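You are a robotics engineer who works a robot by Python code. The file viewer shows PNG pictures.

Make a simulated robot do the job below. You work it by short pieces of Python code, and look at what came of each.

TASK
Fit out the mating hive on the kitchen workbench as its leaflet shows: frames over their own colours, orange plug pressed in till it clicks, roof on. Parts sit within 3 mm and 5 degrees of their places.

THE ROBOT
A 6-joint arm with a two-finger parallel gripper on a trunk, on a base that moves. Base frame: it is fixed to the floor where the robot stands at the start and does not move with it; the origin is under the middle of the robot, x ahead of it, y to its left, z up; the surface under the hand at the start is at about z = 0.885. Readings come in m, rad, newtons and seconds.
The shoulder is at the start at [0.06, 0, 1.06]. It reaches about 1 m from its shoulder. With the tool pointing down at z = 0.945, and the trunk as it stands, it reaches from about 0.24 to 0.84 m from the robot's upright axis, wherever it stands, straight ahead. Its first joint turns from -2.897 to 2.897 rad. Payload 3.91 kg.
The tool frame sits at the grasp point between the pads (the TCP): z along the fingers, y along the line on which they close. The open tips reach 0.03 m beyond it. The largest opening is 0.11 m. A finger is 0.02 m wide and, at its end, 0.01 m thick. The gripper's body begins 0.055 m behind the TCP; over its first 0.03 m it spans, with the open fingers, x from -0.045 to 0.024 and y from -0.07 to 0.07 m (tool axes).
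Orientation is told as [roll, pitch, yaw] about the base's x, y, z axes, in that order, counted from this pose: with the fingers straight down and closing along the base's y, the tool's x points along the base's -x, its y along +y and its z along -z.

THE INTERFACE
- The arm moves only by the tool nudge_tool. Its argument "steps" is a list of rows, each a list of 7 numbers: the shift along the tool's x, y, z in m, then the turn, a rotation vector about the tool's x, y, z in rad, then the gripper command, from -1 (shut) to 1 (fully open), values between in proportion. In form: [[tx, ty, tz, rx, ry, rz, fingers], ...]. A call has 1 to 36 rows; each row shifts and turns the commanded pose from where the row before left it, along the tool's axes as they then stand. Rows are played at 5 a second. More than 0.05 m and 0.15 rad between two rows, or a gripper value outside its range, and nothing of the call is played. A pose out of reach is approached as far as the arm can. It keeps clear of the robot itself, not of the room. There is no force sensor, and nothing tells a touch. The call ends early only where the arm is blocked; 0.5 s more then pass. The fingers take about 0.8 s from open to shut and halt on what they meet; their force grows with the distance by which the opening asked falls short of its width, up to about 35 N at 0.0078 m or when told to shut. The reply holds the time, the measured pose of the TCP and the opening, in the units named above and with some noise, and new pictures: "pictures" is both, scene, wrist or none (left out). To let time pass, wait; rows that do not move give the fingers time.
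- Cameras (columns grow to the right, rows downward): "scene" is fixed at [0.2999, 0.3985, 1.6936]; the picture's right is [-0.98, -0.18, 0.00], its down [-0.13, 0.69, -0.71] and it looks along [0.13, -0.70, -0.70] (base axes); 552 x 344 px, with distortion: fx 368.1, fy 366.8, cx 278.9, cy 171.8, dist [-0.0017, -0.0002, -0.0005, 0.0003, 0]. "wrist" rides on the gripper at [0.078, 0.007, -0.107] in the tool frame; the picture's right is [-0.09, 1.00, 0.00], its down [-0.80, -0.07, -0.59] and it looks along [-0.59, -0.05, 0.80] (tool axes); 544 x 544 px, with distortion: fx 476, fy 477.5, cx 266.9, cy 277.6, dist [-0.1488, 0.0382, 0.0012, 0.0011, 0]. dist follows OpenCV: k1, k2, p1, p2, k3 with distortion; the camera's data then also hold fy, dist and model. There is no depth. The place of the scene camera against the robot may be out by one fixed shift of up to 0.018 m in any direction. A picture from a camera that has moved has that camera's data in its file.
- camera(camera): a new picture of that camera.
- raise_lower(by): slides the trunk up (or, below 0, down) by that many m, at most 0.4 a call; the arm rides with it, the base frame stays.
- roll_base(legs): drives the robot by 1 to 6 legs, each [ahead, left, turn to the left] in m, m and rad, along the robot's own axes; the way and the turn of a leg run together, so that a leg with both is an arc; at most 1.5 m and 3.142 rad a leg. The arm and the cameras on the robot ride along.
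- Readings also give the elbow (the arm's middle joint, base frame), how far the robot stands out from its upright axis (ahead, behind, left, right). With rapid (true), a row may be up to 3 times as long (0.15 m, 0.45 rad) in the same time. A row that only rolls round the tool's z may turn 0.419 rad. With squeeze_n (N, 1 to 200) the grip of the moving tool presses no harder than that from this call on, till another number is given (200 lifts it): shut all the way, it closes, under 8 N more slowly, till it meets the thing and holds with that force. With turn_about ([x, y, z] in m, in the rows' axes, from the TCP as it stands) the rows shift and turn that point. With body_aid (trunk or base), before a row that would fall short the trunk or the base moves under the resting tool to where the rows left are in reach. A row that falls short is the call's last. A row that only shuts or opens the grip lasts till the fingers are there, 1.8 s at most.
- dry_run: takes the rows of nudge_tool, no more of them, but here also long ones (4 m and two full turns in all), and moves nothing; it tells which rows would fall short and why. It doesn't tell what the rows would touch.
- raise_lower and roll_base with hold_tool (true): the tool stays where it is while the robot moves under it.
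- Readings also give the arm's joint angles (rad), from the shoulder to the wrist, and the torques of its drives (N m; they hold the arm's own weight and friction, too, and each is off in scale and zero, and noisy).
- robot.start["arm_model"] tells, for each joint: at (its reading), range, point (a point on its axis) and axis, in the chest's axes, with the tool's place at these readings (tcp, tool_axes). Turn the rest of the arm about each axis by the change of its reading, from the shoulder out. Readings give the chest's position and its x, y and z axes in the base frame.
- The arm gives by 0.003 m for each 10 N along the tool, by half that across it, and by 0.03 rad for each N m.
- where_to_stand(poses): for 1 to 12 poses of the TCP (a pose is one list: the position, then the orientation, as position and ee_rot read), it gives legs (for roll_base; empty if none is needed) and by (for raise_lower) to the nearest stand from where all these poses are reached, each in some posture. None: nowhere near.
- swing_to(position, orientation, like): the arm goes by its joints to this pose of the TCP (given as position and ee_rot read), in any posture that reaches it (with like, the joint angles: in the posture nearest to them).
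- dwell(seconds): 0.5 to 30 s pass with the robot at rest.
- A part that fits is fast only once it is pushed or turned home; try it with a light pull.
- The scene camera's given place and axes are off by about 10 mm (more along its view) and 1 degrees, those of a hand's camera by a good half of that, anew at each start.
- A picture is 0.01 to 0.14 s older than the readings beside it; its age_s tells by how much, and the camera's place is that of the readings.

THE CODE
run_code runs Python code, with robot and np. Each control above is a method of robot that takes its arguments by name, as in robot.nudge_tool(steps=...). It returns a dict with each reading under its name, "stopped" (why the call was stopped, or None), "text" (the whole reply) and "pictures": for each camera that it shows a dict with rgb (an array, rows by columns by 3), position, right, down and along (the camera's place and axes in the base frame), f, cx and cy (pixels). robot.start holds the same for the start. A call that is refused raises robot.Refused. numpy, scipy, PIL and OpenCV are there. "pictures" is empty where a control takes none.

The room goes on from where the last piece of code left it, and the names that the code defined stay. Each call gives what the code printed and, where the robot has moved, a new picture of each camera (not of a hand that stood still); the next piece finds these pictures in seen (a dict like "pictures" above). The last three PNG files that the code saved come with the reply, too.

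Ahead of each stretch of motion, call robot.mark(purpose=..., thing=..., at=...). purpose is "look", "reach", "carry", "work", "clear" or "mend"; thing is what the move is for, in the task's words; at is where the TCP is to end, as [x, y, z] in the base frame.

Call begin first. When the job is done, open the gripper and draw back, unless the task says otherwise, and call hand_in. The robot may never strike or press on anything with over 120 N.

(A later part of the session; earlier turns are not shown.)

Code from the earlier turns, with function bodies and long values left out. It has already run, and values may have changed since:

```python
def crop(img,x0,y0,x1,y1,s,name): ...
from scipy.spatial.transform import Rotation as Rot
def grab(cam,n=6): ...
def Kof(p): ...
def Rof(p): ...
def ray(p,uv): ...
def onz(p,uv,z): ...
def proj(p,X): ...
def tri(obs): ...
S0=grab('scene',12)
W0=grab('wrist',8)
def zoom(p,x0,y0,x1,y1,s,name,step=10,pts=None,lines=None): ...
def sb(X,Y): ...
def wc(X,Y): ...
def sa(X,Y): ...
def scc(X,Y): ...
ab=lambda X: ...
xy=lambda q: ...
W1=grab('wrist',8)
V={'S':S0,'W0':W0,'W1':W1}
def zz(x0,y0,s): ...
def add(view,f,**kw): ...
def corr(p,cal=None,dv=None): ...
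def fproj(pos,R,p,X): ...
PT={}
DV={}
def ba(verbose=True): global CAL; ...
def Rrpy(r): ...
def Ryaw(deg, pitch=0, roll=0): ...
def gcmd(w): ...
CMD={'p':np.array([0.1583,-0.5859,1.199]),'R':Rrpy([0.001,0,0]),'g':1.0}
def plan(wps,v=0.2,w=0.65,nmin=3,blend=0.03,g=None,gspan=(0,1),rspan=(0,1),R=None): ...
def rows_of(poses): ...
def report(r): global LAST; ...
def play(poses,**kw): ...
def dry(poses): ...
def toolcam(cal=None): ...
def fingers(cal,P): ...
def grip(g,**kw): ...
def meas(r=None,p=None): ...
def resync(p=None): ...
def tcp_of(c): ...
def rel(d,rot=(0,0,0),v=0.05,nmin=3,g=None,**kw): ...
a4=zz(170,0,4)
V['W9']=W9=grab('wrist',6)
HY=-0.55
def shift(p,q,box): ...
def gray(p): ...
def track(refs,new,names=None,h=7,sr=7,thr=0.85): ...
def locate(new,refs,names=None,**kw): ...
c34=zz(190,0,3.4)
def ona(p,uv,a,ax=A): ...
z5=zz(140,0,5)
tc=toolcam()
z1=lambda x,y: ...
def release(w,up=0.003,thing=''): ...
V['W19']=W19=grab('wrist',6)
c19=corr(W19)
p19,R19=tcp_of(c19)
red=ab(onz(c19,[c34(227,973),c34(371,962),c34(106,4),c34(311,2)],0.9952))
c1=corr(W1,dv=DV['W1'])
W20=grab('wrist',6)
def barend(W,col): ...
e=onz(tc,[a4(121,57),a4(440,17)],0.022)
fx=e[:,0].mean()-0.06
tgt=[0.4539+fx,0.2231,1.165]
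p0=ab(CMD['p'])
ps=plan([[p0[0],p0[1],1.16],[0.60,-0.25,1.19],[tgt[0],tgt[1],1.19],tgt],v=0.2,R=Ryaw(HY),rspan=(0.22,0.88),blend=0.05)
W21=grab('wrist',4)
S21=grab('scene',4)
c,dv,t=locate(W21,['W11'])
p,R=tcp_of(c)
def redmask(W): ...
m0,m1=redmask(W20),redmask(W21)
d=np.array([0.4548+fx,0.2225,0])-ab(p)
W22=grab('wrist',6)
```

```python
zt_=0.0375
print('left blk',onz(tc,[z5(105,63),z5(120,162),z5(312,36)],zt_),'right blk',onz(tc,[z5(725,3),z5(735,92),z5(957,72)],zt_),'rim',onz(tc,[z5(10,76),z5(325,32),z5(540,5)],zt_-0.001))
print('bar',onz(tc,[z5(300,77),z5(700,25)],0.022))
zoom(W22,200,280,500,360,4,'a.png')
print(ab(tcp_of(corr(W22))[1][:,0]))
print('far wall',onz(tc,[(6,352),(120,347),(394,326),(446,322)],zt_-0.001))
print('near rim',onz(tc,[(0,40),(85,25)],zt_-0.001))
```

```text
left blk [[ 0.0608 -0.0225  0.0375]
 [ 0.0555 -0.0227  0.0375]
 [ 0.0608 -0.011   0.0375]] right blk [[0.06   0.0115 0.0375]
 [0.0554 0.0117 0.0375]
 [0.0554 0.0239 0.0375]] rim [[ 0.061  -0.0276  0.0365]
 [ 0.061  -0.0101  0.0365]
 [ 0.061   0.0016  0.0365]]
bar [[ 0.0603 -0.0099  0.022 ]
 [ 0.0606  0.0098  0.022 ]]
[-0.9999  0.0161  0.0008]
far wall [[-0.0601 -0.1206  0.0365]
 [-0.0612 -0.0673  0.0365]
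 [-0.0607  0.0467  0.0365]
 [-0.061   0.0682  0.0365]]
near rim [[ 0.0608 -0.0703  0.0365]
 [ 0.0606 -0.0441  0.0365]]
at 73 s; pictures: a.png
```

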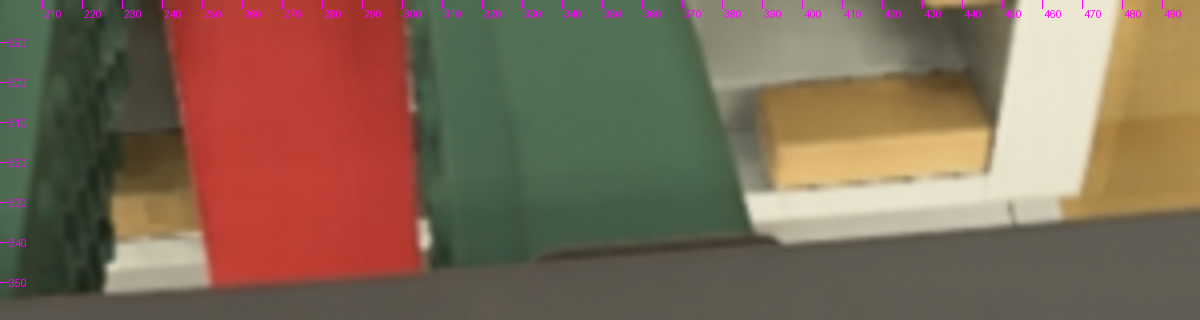

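```python
p0=ab(CMD['p'])
ps=plan([p0+[0.0007,0.0007,-0.003],p0+[0.0007,0.0007,-0.0145]],v=0.025,R=Rot.from_rotvec(xy([0.002,0,0.006])).as_matrix()@CMD['R'],rspan=(0,0.3),blend=0.001)
robot.mark(purpose='carry',thing='red frame',at=ps[-1][0].tolist())
r=play(ps)
W23=grab('wrist',6);S23=grab('scene',6)
zoom(W23,80,0,380,130,4,'a.png');zoom(S23,165,220,265,300,11,'b.png',5)
```

```text
t 74.0 stopped None tcp(ab) [0.4551 0.223  1.0543] err mm [1.7494 0.2892 1.8   ] rot err [-0.002  -0.002  -0.0079] w 0.0192
  q [-0.508, 0.632, 0.0, 1.309, -0.002, 1.197, 0.967] tau [0.13, -19.12, 1.27, -8.16, -0.64, -0.03, -0.28] trunk [-0.475, 0.065]
at 74 s; pictures: scene, wrist, a.png, b.png
```

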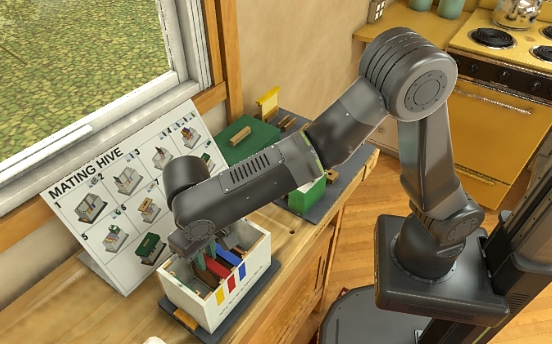

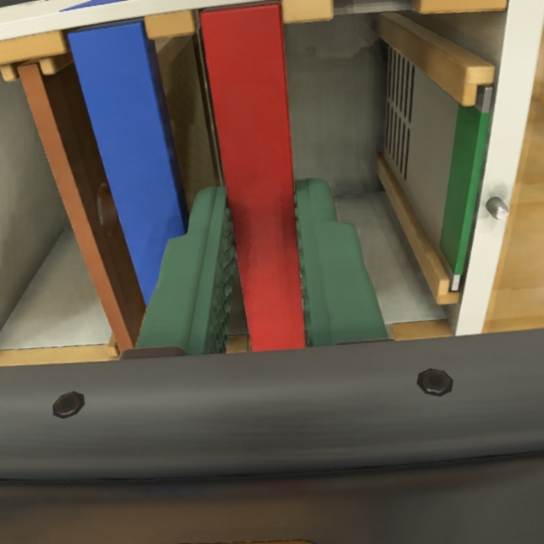

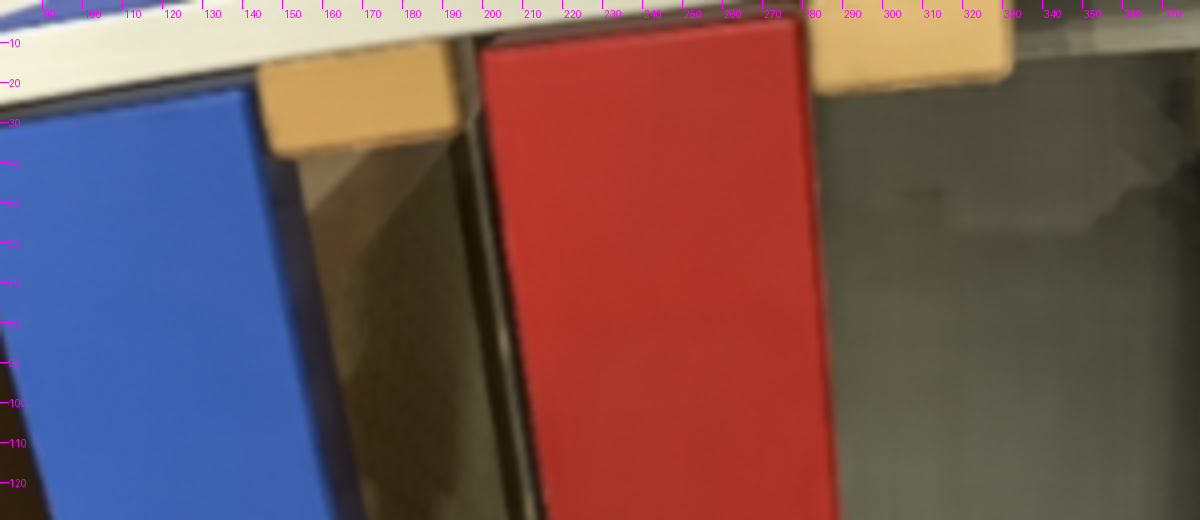

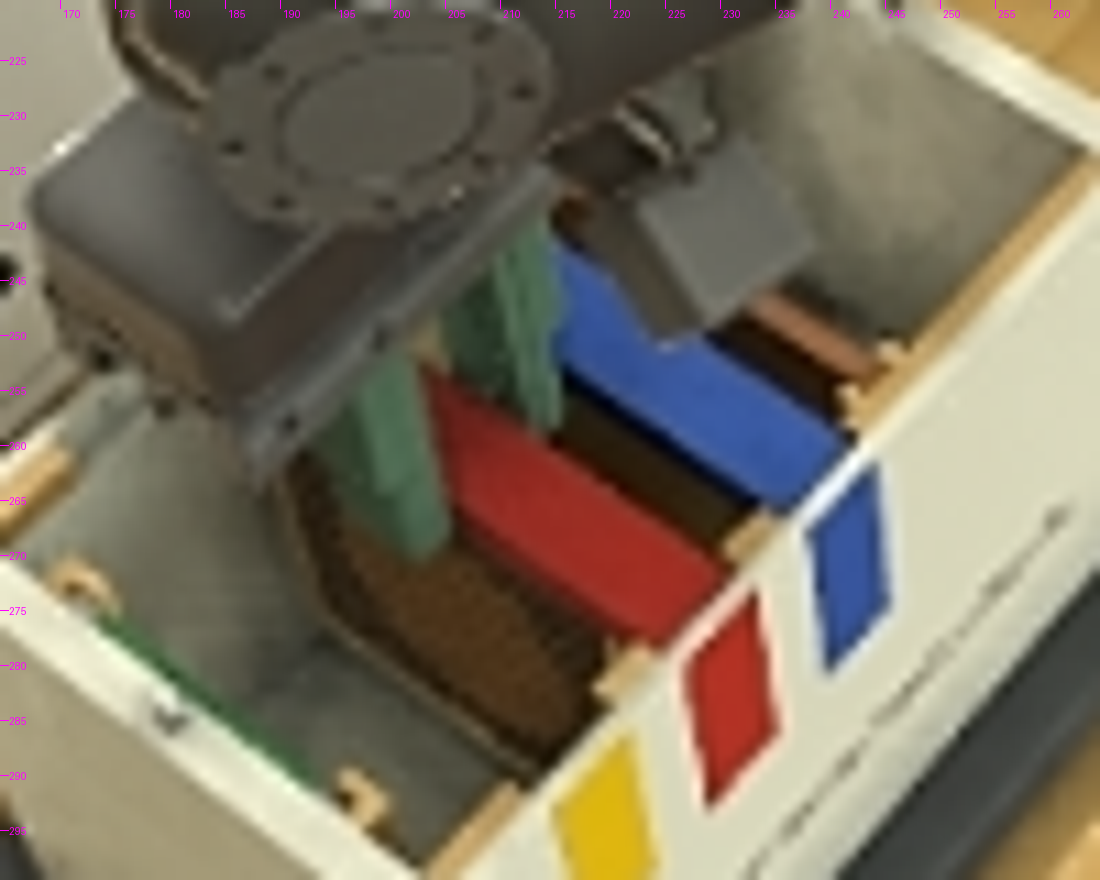

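```python
release(0.024,0,'red frame')
tgt=[0.7588,-0.4035,1.065]
robot.mark(purpose='reach',thing='yellow frame',at=xy(tgt).tolist())
p0=ab(CMD['p'])
ps=plan([[p0[0],p0[1],1.125],[0.55,-0.12,1.13],[0.73,-0.385,1.11],tgt],v=0.21,R=Ryaw(-89.3),rspan=(0.1,0.76),blend=0.045,g=gcmd(0.045),gspan=(0.15,0.6))
dry(ps)
r=play(ps)
V['W24']=W24=grab('wrist',6);S24=grab('scene',8)
zoom(W24,190,0,544,300,3.4,'a.png');zoom(S24,140,190,300,344,7,'b.png')
```

```text
t 75.1 stopped None tcp(ab) [0.4554 0.2231 1.0511] err mm [ 2.063   0.3292 -1.4   ] rot err [-0.002  -0.002  -0.0079] w 0.0242
  q [-0.508, 0.634, 0.0, 1.312, -0.002, 1.194, 0.967] tau [0.27, -21.49, 1.22, -8.24, -1.1, 0.01, -0.05] trunk [-0.475, 0.065]
22 every row is in reach
t 80.6 stopped None tcp(ab) [ 0.7587 -0.4024  1.0635] err mm [-0.053   1.1343 -1.5   ] rot err [0.002  0.003  0.0021] w 0.0444
  q [0.686, 1.014, 0.0, 0.581, 0.0, 1.546, 1.321] tau [0.58, -29.21, 1.18, -9.77, -1.22, 0.04, -0.03] trunk [-0.475, 0.065]
at 81 s; pictures: scene, wrist, a.png, b.png
```

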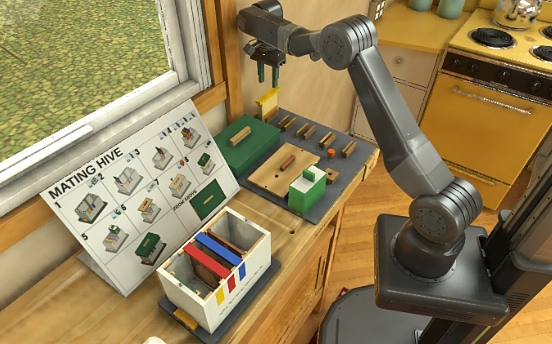

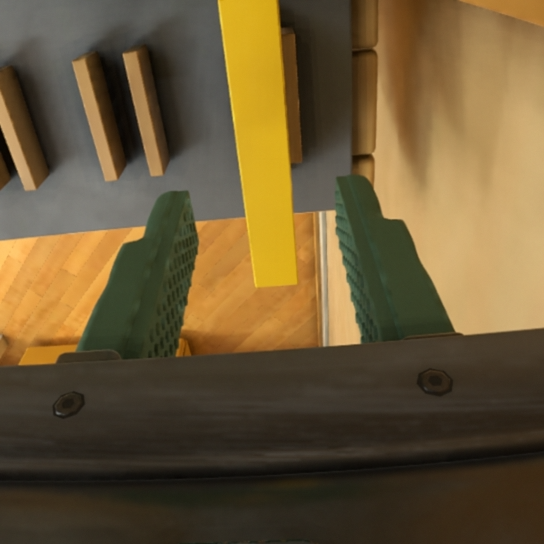

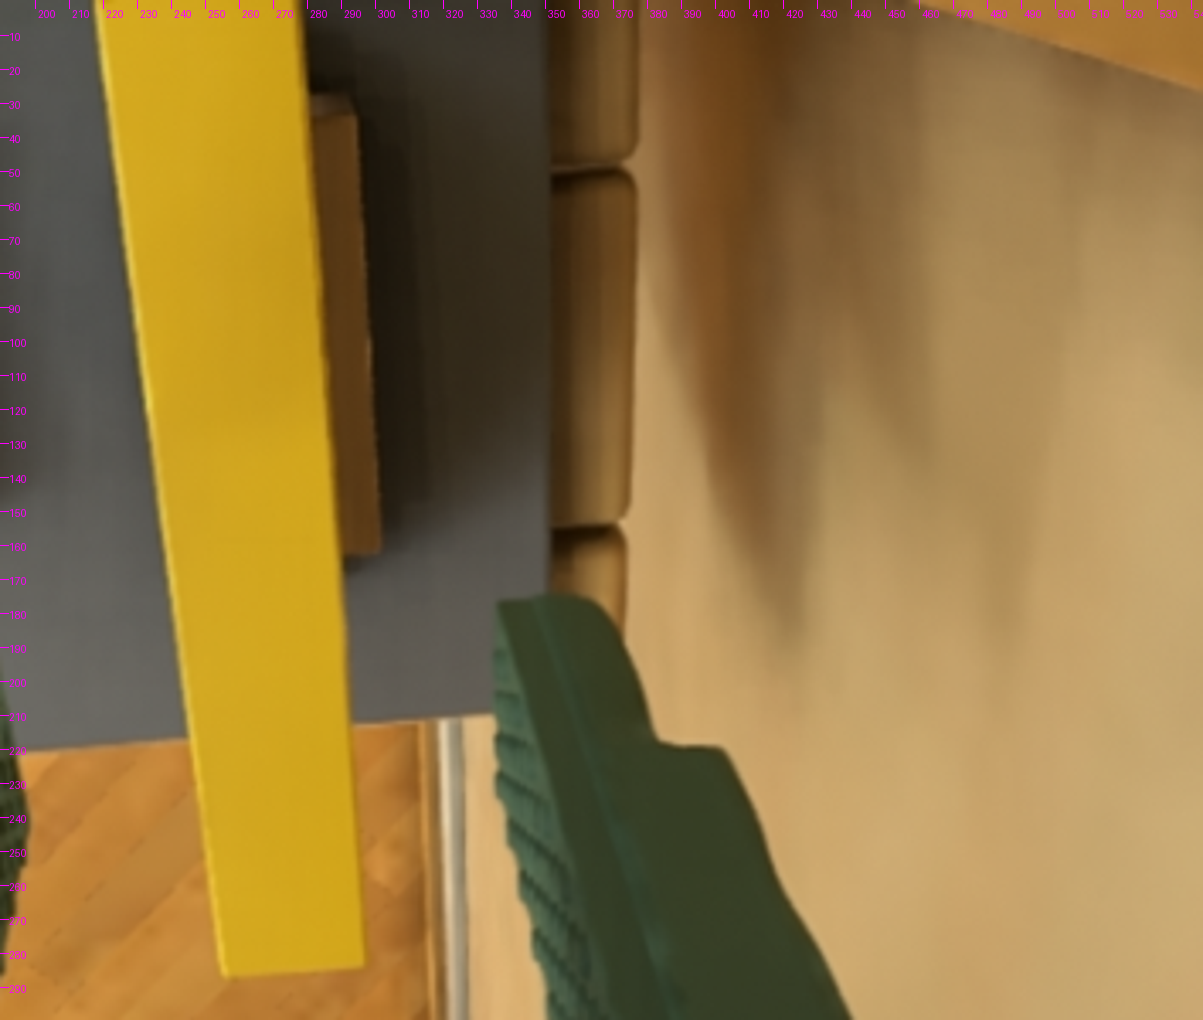

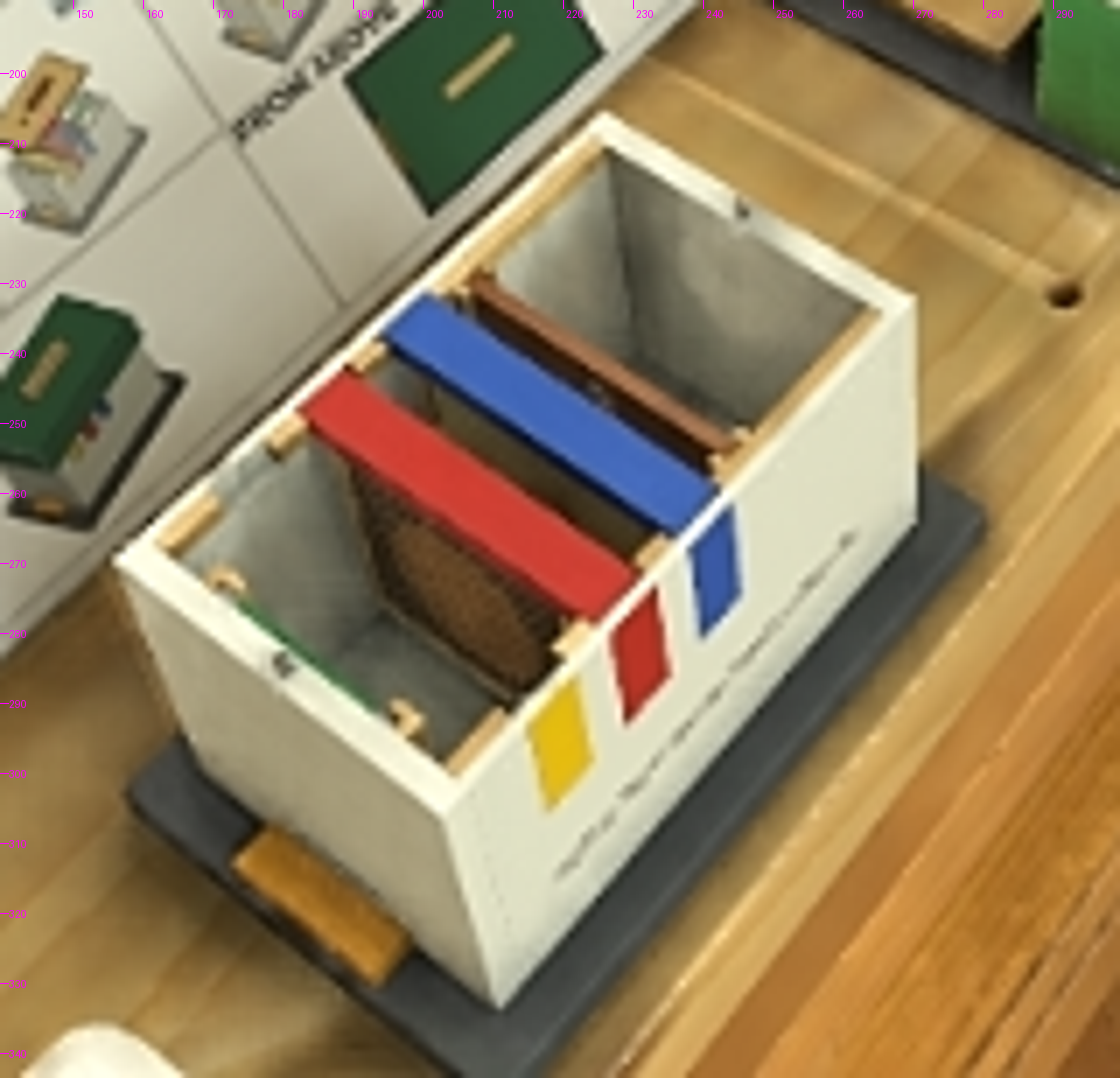

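```python
c=corr(W24);p,R=tcp_of(c);print(ab(p),ab(R[:,2]),ab(R[:,0]))
ye=ab(onz(c,[c34(222,978),c34(366,966),c34(96,4),c34(304,2)],0.9952));print(ye)
ctr=np.array([ye[:,0].mean(),ye[:2,1].mean()+0.06]);print(ctr)
yawbar=-(ye[2:,0].mean()-ye[:2,0].mean())/0.118; dy=yawbar+ab(R[:,0])[0];print(yawbar,dy)
d=ctr-ab(p)[:2]
ps=rel([d[0],d[1],1.017-ab(CMD['p'])[2]],v=0.08,g=gcmd(0.036),rot=(-0.001,-0.002,dy))
robot.mark(purpose='reach',thing='yellow frame',at=ps[-1][0].tolist())
ps.append((ps[-1][0],ps[-1][1],-1.0))
r=play(ps)
W25=grab('wrist',6)
zoom(W25,170,0,350,300,4,'a.png')
```

```text
[ 0.7588 -0.4035  1.0636] [-0.0026  0.0022 -1.    ] [-0.014   0.9999  0.0022]
[[ 0.7491 -0.4632  0.9952]
 [ 0.7686 -0.4628  0.9952]
 [ 0.7483 -0.3442  0.9952]
 [ 0.7684 -0.3458  0.9952]]
[ 0.7586 -0.403 ]
0.004006899639665867 -0.01003129336661298
t 82.9 stopped None tcp(ab) [ 0.7578 -0.4022  1.0148] err mm [-0.8364  0.8095 -2.2   ] rot err [ 0.      0.004  -0.0008] w 0.0195
  q [0.686, 1.04, 0.0, 0.663, 0.0, 1.436, 1.333] tau [0.64, -29.46, 1.14, -9.65, -1.31, -0.02, -0.05] trunk [-0.475, 0.065]
at 83 s; pictures: scene, wrist, a.png
```

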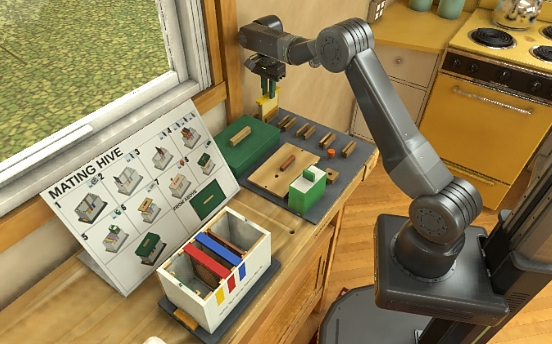

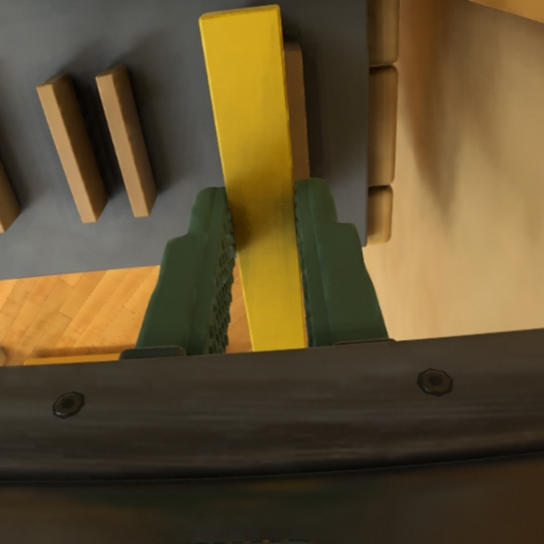

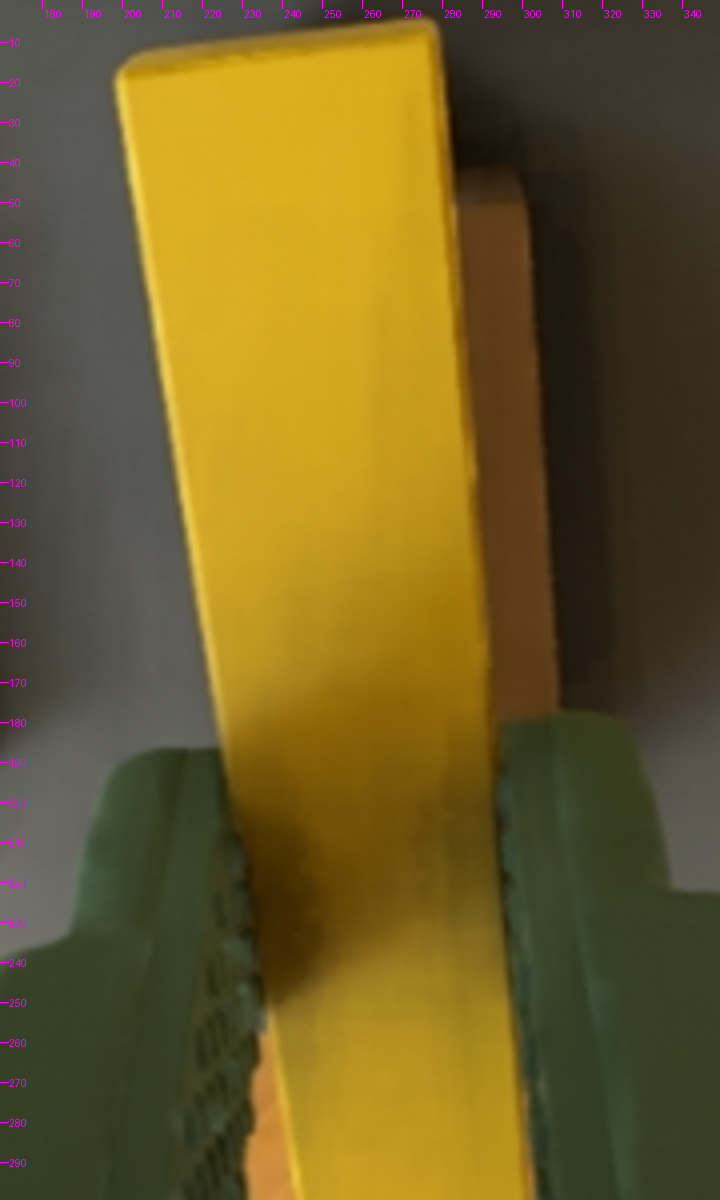

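```python
e=onz(tc,[a4(116,75),a4(434,34)],0.0203);fx=e[:,0].mean()-0.06;print(e,fx)
tgt=[0.4539+fx,0.2571,1.165]
robot.mark(purpose='carry',thing='yellow frame',at=xy([tgt[0],tgt[1],1.067]).tolist())
p0=ab(CMD['p'])
ps=plan([[p0[0],p0[1],1.10],[0.66,-0.35,1.155],[0.56,-0.17,1.19],[tgt[0],tgt[1],1.19],tgt],v=0.2,R=Ryaw(HY+0.2),rspan=(0.25,0.88),blend=0.04)
dry(ps)
r=play(ps)
W26=grab('wrist',4);S26=grab('scene',4)
c,dv,t=locate(W26,['W5','W11']);p,R=tcp_of(c);print(ab(p),ab(R[:,2]),ab(R[:,0]))
zoom(np.hstack([W25['rgb'][0:200,190:310],W26['rgb'][0:200,190:310]]),0,0,240,200,5,'a.png');zoom(S26,150,200,280,320,8,'b.png')
```

```text
[[ 0.0597 -0.01    0.0203]
 [ 0.06    0.0093  0.0203]] -0.00016296309675599419
25 every row is in reach
t 89.0 stopped None tcp(ab) [0.4554 0.2576 1.1656] err mm [1.7107 0.4907 0.6   ] rot err [-0.004  -0.001  -0.0033] w 0.0195
  q [-0.546, 0.597, 0.0, 1.037, -0.003, 1.508, 1.004] tau [0.43, -22.45, 1.08, -9.78, -1.27, -0.03, -0.07] trunk [-0.475, 0.065]
tracked 8 median err 0.37 dv [ 0.0006  0.0002 -0.0014 -0.0002 -0.0002 -0.0004] [('rN', [-1.3, -0.1]), ('gF1', [1.4, -0.6])]
[0.4543 0.2578 1.1658] [ 0.0007 -0.004  -1.    ] [-1.      0.0081 -0.0007]
at 89 s; pictures: scene, wrist, a.png, b.png
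```

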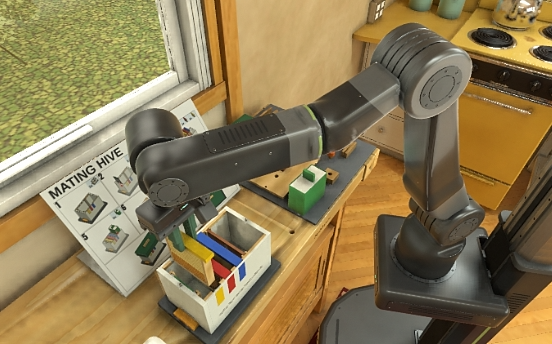

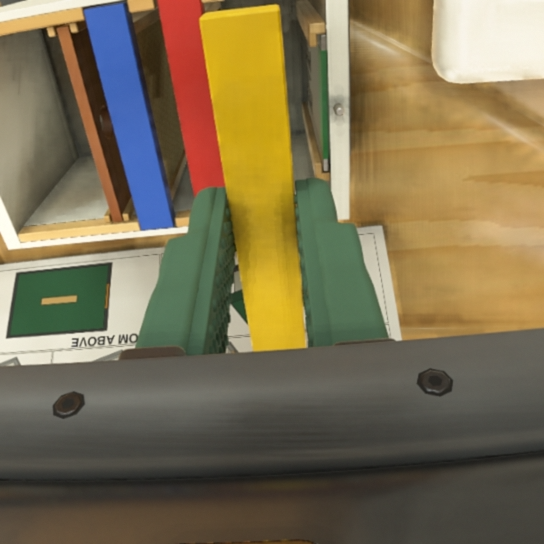

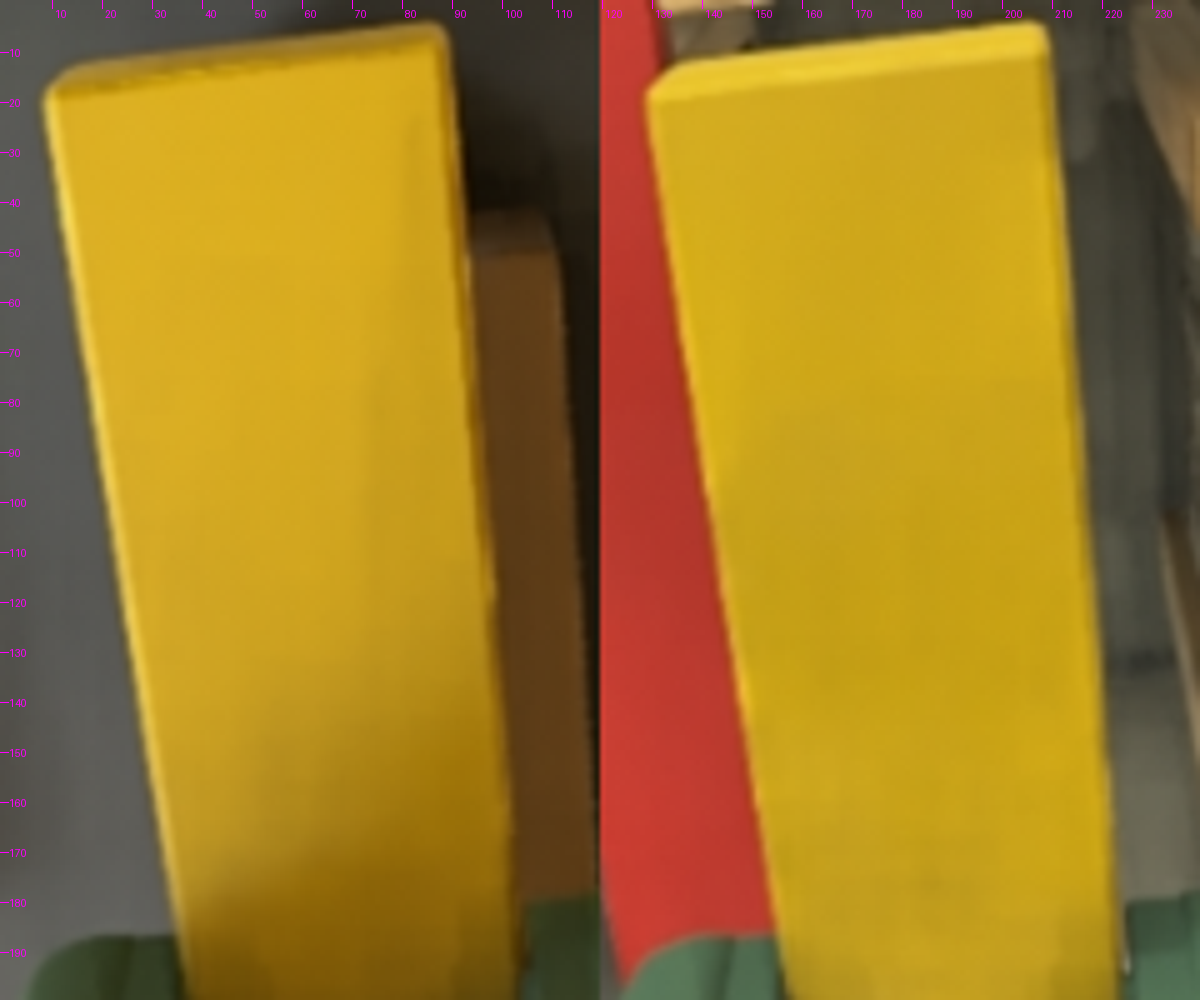

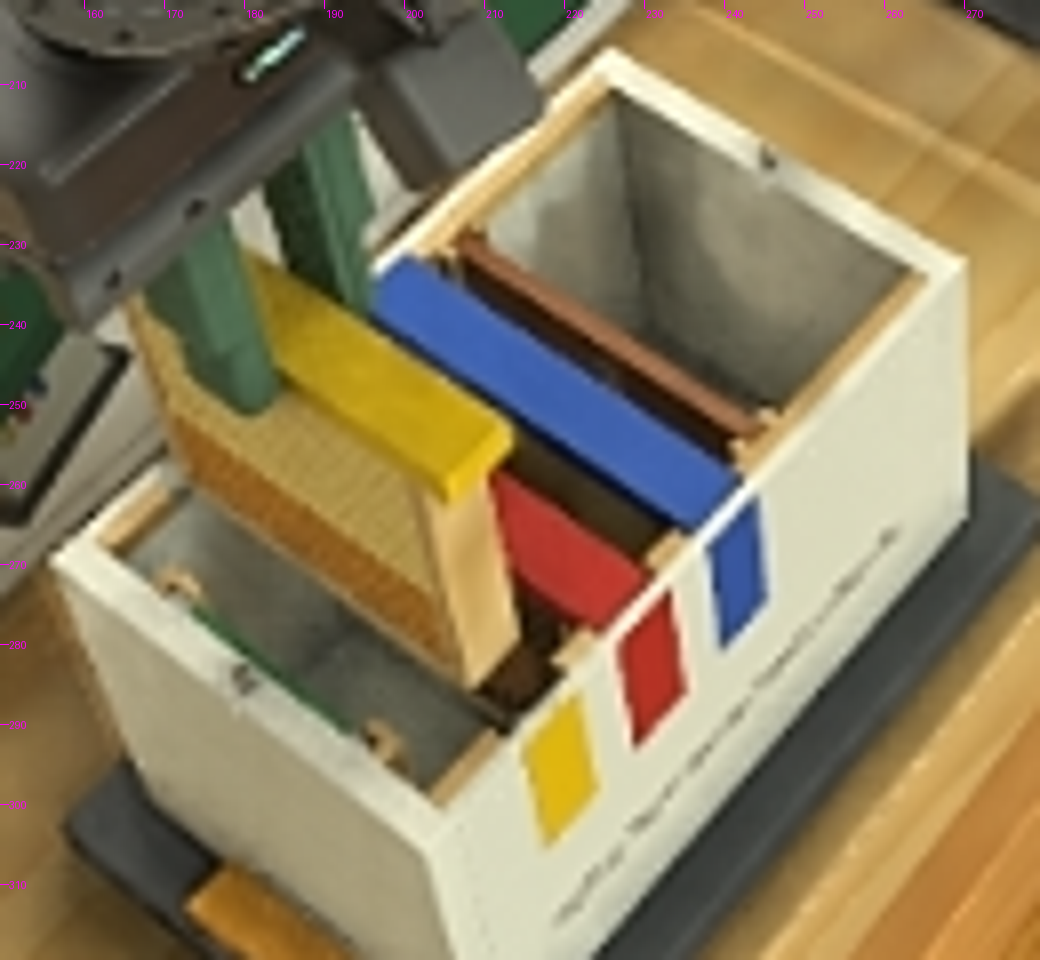

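```python
r=play(rel([0.0006,-0.0008,-0.1],v=0.1,rot=(0.002,0,0)))
W27=grab('wrist',6)
zoom(W27,140,0,380,130,5,'a.png');zoom(W27,0,280,420,365,3,'b.png')
```

```text
t 91.7 stopped None tcp(ab) [0.4549 0.2565 1.065 ] err mm [0.5132 0.2263 0.    ] rot err [-0.006  -0.001  -0.0033] w 0.0195
  q [-0.545, 0.672, 0.0, 1.208, -0.003, 1.264, 1.002] tau [0.32, -23.06, 1.04, -9.27, -1.24, 0.02, -0.06] trunk [-0.475, 0.065]
at 92 s; pictures: scene, wrist, a.png, b.png
```

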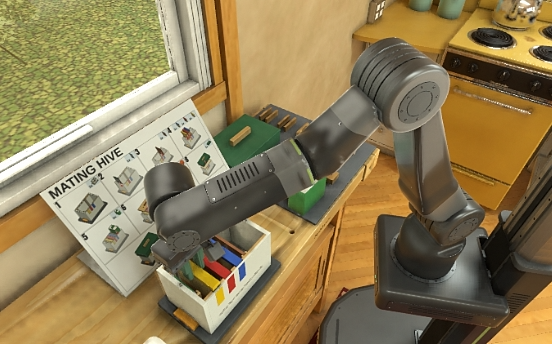

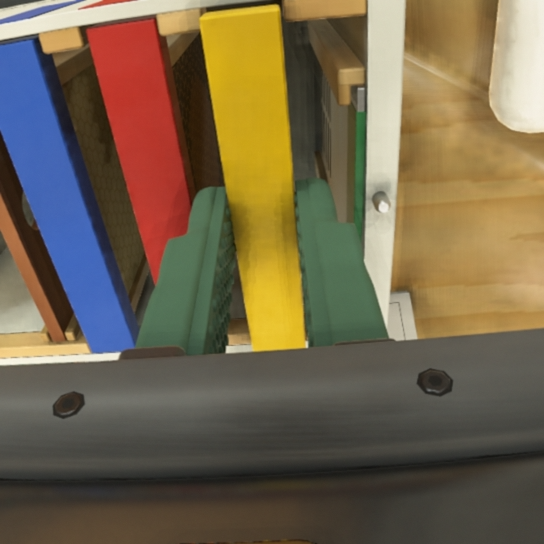

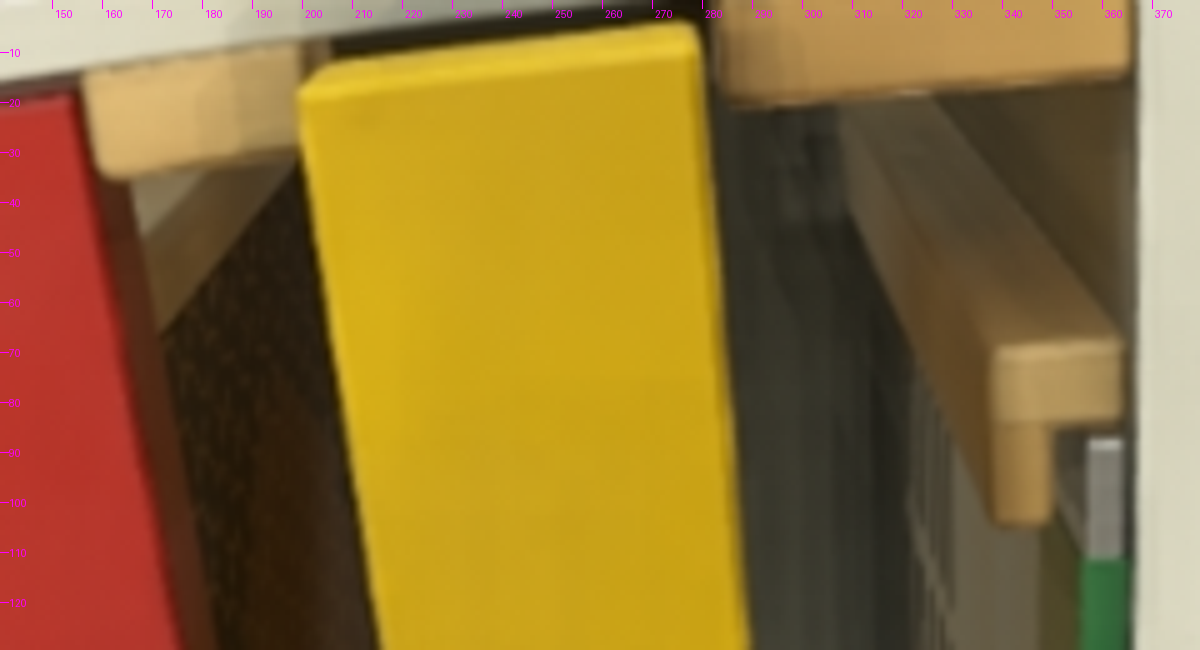

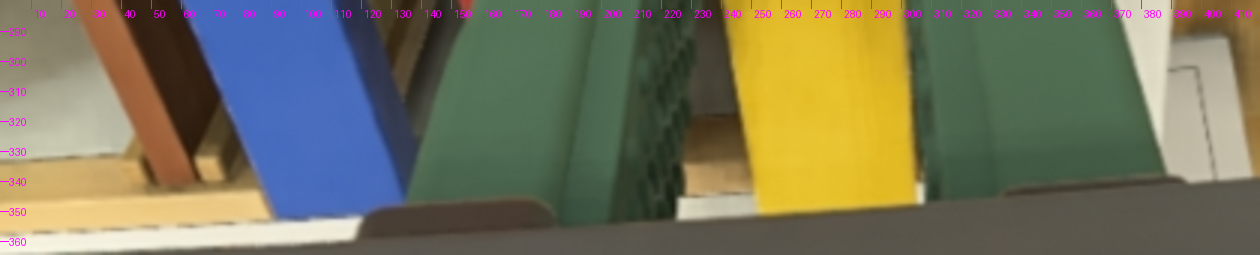

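```python
zt_=0.0345
L=onz(tc,[z5(85,75),z5(104,178),z5(297,45)],zt_);Rr=onz(tc,[z5(720,3),z5(728,105),z5(1128,76)],zt_);rim=onz(tc,[z5(10,82),z5(330,38),z5(600,5)],zt_-0.001)
bar=onz(tc,[z5(298,98),z5(698,50)],0.0203)
print(L,Rr,rim,bar,onz(tc,[(86,352),(115,351),(235,345)],zt_-0.001),sep='\n')
dy=(L[2,1]+Rr[:2,1].mean())/2-bar[:,1].mean();dx=(rim[:,0].mean()-bar[:,0].mean())-0.0012
print('dy',dy,'dx',dx)
if abs(dy)<0.002 and abs(dx)<0.002:
    p0=ab(CMD['p'])
    ps=plan([p0+[-dx,dy,-0.002],p0+[-dx,dy,-0.0145]],v=0.025,blend=0.001)
    robot.mark(purpose='carry',thing='yellow frame',at=ps[-1][0].tolist())
    r=play(ps)
    W28=grab('wrist',6);S28=grab('scene',6)
    zoom(W28,80,0,380,130,4,'a.png');zoom(S28,155,230,255,310,11,'b.png',5)
```

```text
[[ 0.0606 -0.0231  0.0345]
 [ 0.0552 -0.0231  0.0345]
 [ 0.0607 -0.0114  0.0345]]
[[0.0603 0.0112 0.0345]
 [0.0551 0.0112 0.0345]
 [0.0549 0.0328 0.0345]]
[[ 0.0609 -0.027   0.0335]
 [ 0.0609 -0.0095  0.0335]
 [ 0.0609  0.0048  0.0335]]
[[ 0.0595 -0.0099  0.0203]
 [ 0.0596  0.0095  0.0203]]
[[-0.06   -0.0814  0.0335]
 [-0.0604 -0.0686  0.0335]
 [-0.0615 -0.0181  0.0335]]
dy 2.174506066074562e-05 dx 0.00016261371441698958
t 93.0 stopped None tcp(ab) [0.4556 0.2573 1.0526] err mm [1.4034 0.9986 2.1   ] rot err [-0.006  -0.001  -0.0033] w 0.0195
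  q [-0.543, 0.686, 0.0, 1.218, -0.002, 1.237, 1.002] tau [1.4, -17.71, 0.98, -6.54, -0.99, -0.12, -0.15] trunk [-0.475, 0.065]
at 93 s; pictures: scene, wrist, a.png, b.png
```

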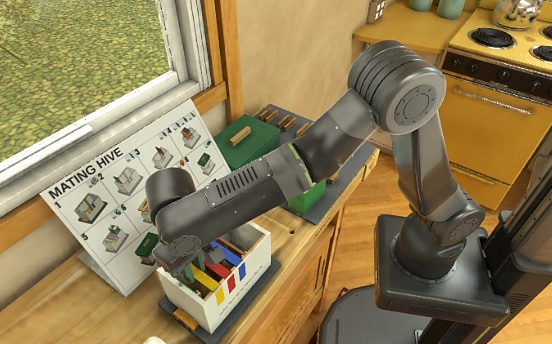

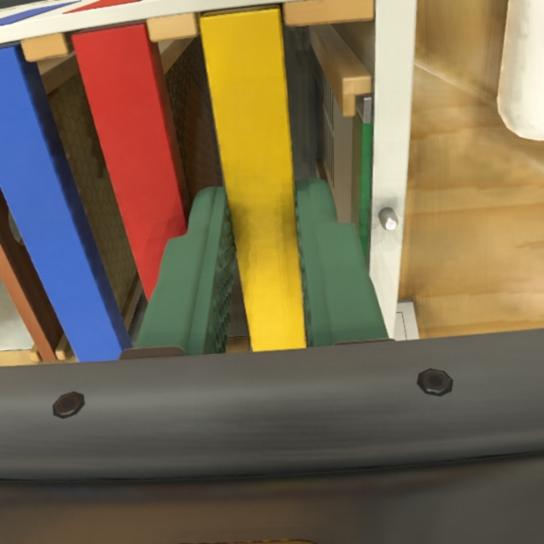

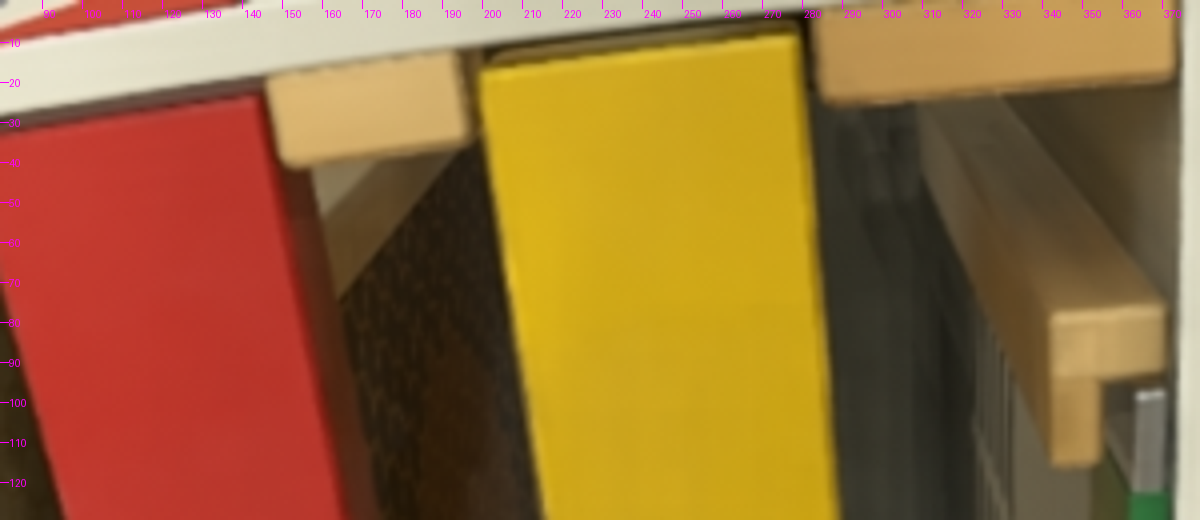

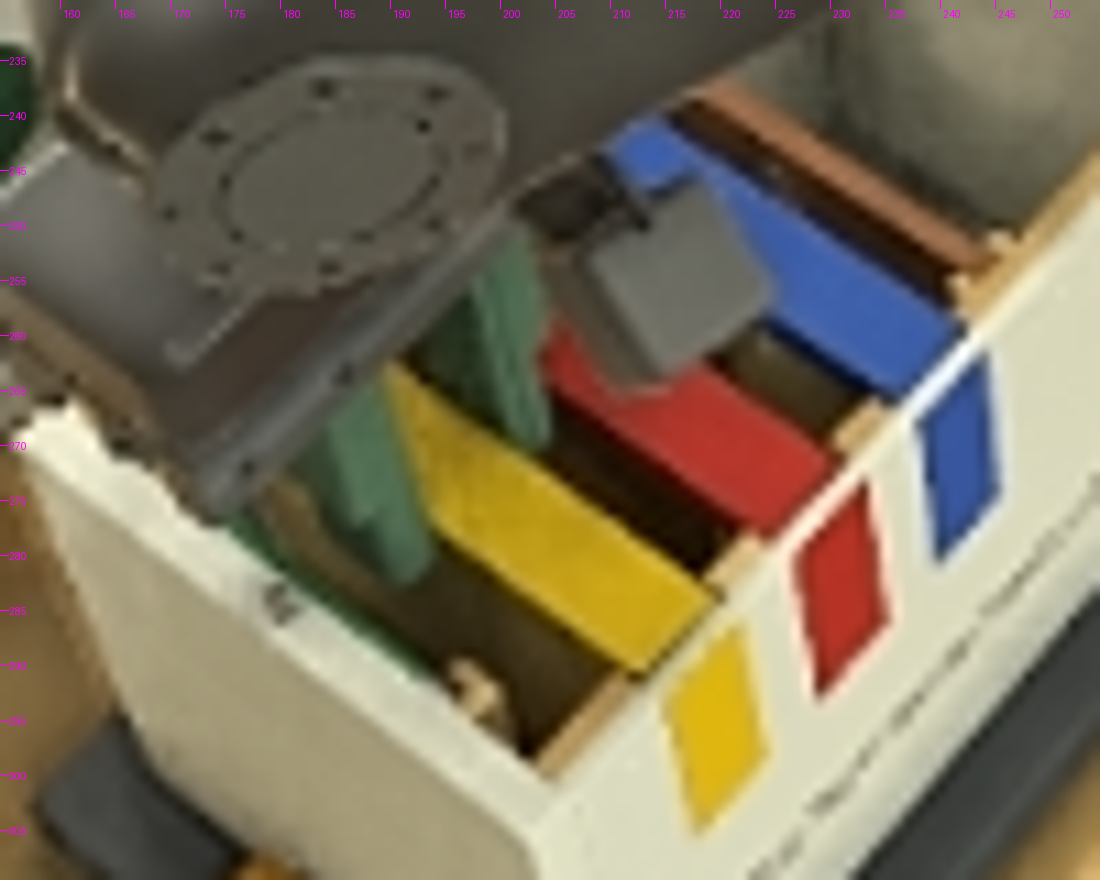

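```python
release(0.024,0.002,'yellow frame')
fc=np.mean([ab(PT[k]) for k in('fd1','fd2','fd3','fd4')],0);print([ab(PT[k]) for k in('fd1','fd2','fd3','fd4')],fc)
print('handle',[ab(tri([(corr(S0),sb(*a)),(corr(W0,dv=DV['W0']),wc(*b))])[0]) for a,b in (((680,629),(944,540)),((620,600),(890,622)))])
tgt=[fc[0],fc[1],1.085]
robot.mark(purpose='reach',thing='green feeder (leaflet step 5)',at=xy(tgt).tolist())
p0=ab(CMD['p'])
ps=plan([[p0[0],p0[1],1.115],[fc[0],fc[1]+0.04,1.115],tgt],v=0.21,R=Ryaw(-3.5),rspan=(0.2,0.9),blend=0.04,g=gcmd(0.04),gspan=(0.2,0.6))
dry(ps)
r=play(ps)
V['W29']=W29=grab('wrist',6);S29=grab('scene',8)
zoom(W29,0,0,544,380,2.4,'a.png',20);zoom(S29,140,190,300,344,7,'b.png')
```

```text
t 93.9 stopped None tcp(ab) [0.4554 0.2566 1.0501] err mm [ 1.213   0.2411 -2.4   ] rot err [-0.002   0.     -0.0033] w 0.0243
  q [-0.541, 0.688, 0.0, 1.22, 0.0, 1.232, 0.998] tau [0.35, -22.71, 1.17, -8.34, -1.17, -0.09, -0.13] trunk [-0.475, 0.065]
[array([ 0.4095, -0.0921,  0.9823]), array([ 0.4614, -0.0924,  0.9833]), array([ 0.4534, -0.1967,  0.9862]), array([ 0.4034, -0.1932,  0.9841])] [ 0.4319 -0.1436  0.984 ]
handle [array([ 0.4152, -0.1391,  1.011 ]), array([ 0.4476, -0.1403,  1.0098])]
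14 every row is in reach
t 97.8 stopped None tcp(ab) [ 0.4323 -0.1439  1.0842] err mm [ 0.3245 -0.2817 -0.8   ] rot err [ 0.0018 -0.0031  0.0006] w 0.0395
  q [0.162, 0.183, 0.0, 1.838, 0.0, 1.115, 0.347] tau [-0.09, -9.67, 1.04, -7.58, -1.12, -0.09, -0.03] trunk [-0.475, 0.065]
at 98 s; pictures: scene, wrist, a.png, b.png
```

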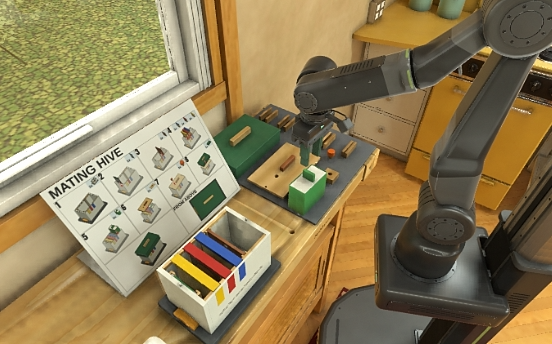

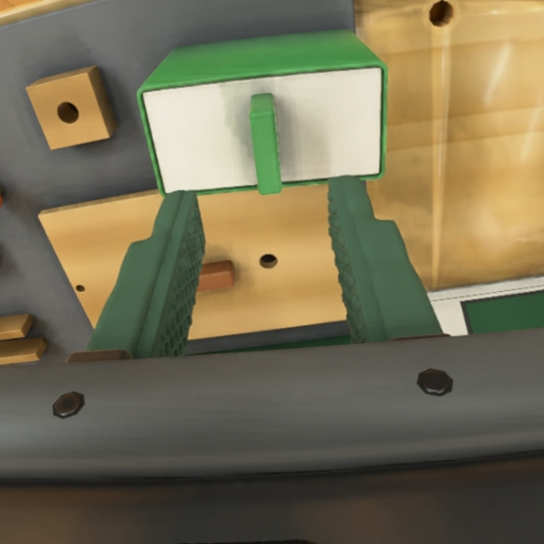

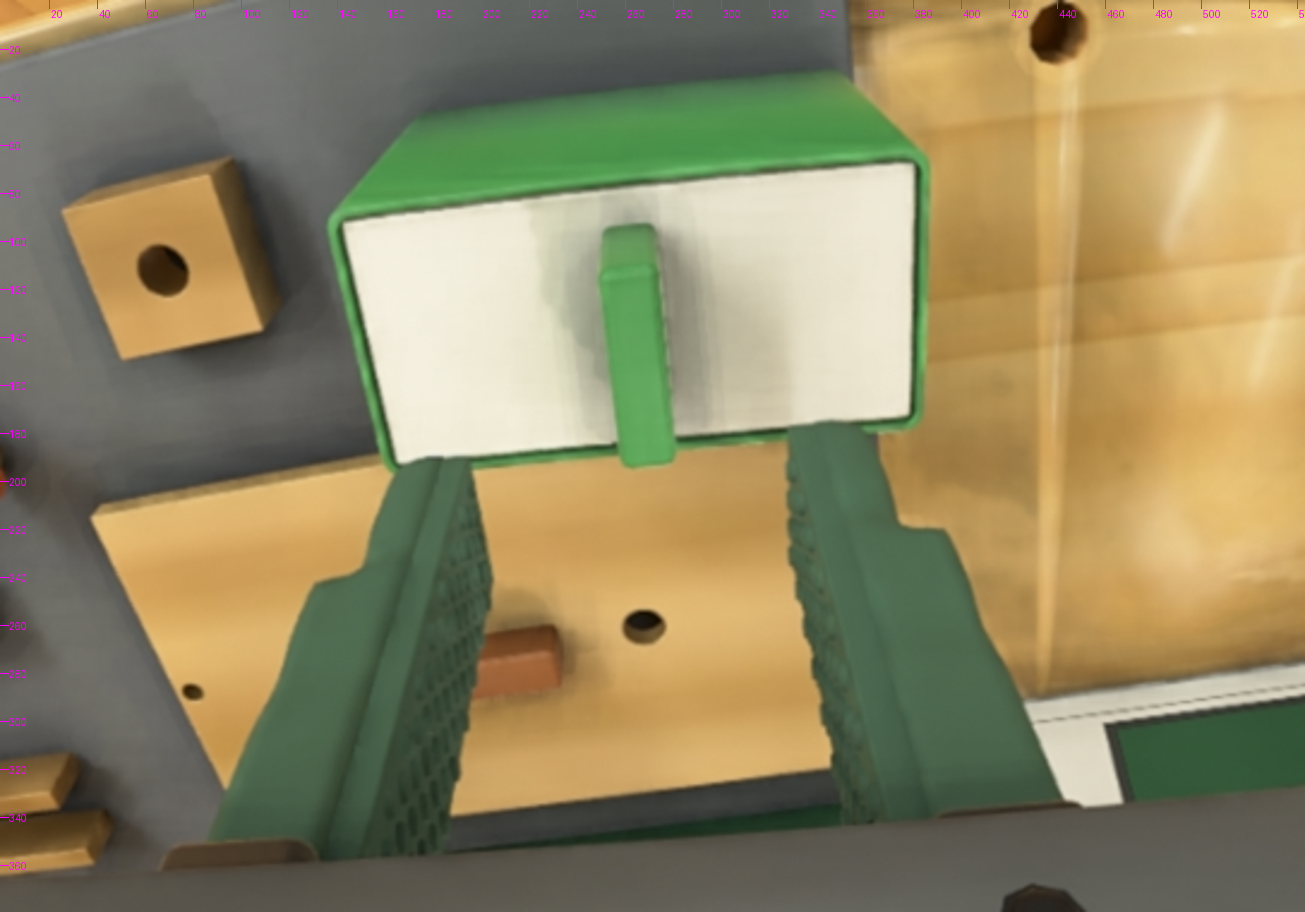

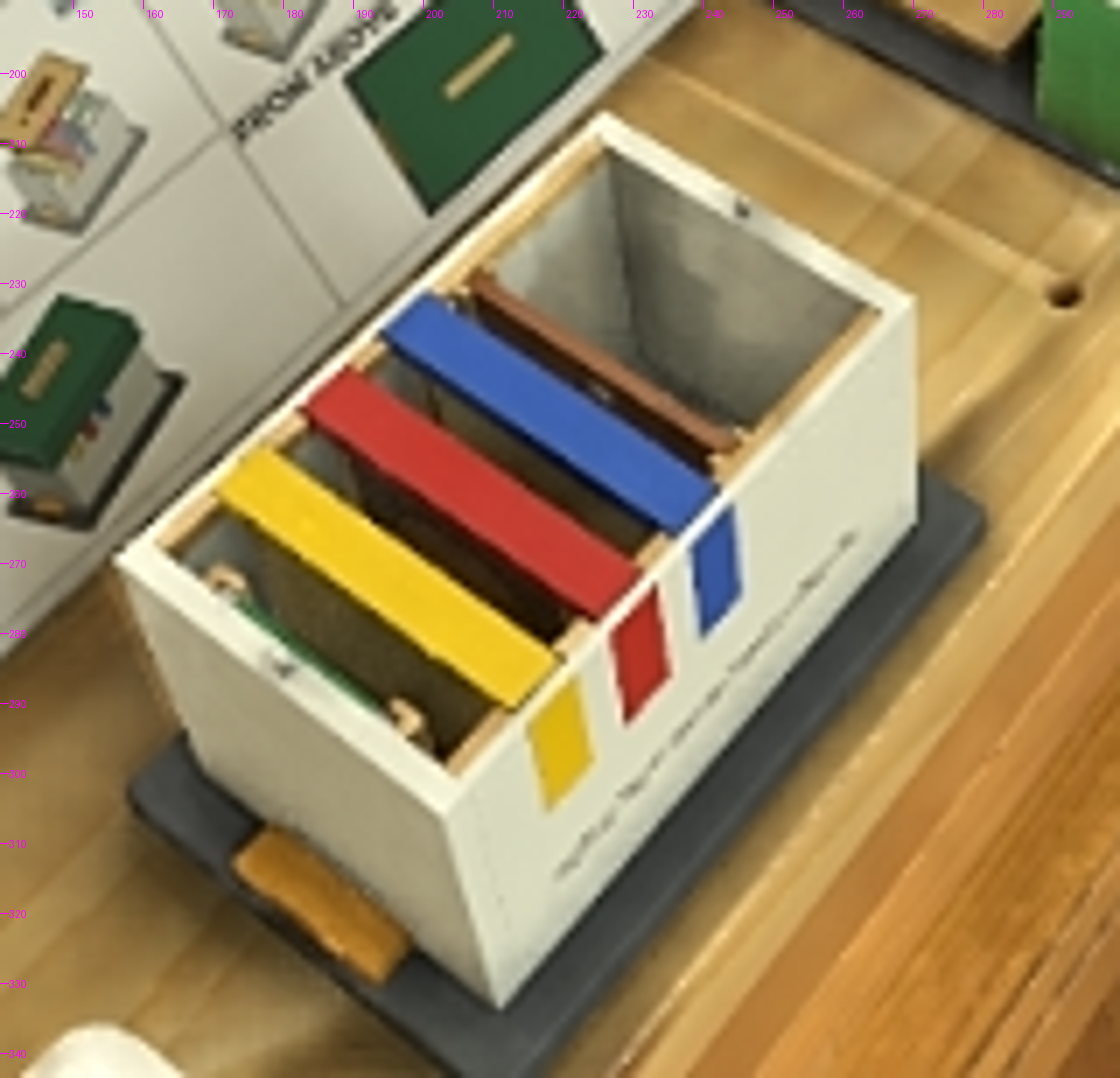

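```python
add('W29',wc,fw1=(914,163),fw2=(909,416),fw3=(397,465),fw4=(343,222),covhole=(644,626),pin_m=(193,692),cov3=(91,518),blockhole=(163,270),blk1=(212,174),blk2=(122,360),dog=(1058,33),fhN=(629,270),fhF=(650,466))
zoom(W0,280,120,450,280,6,'a.png');zoom(W29,125,20,400,205,4.4,'b.png')
```

```text
at 98 s; pictures: a.png, b.png
```

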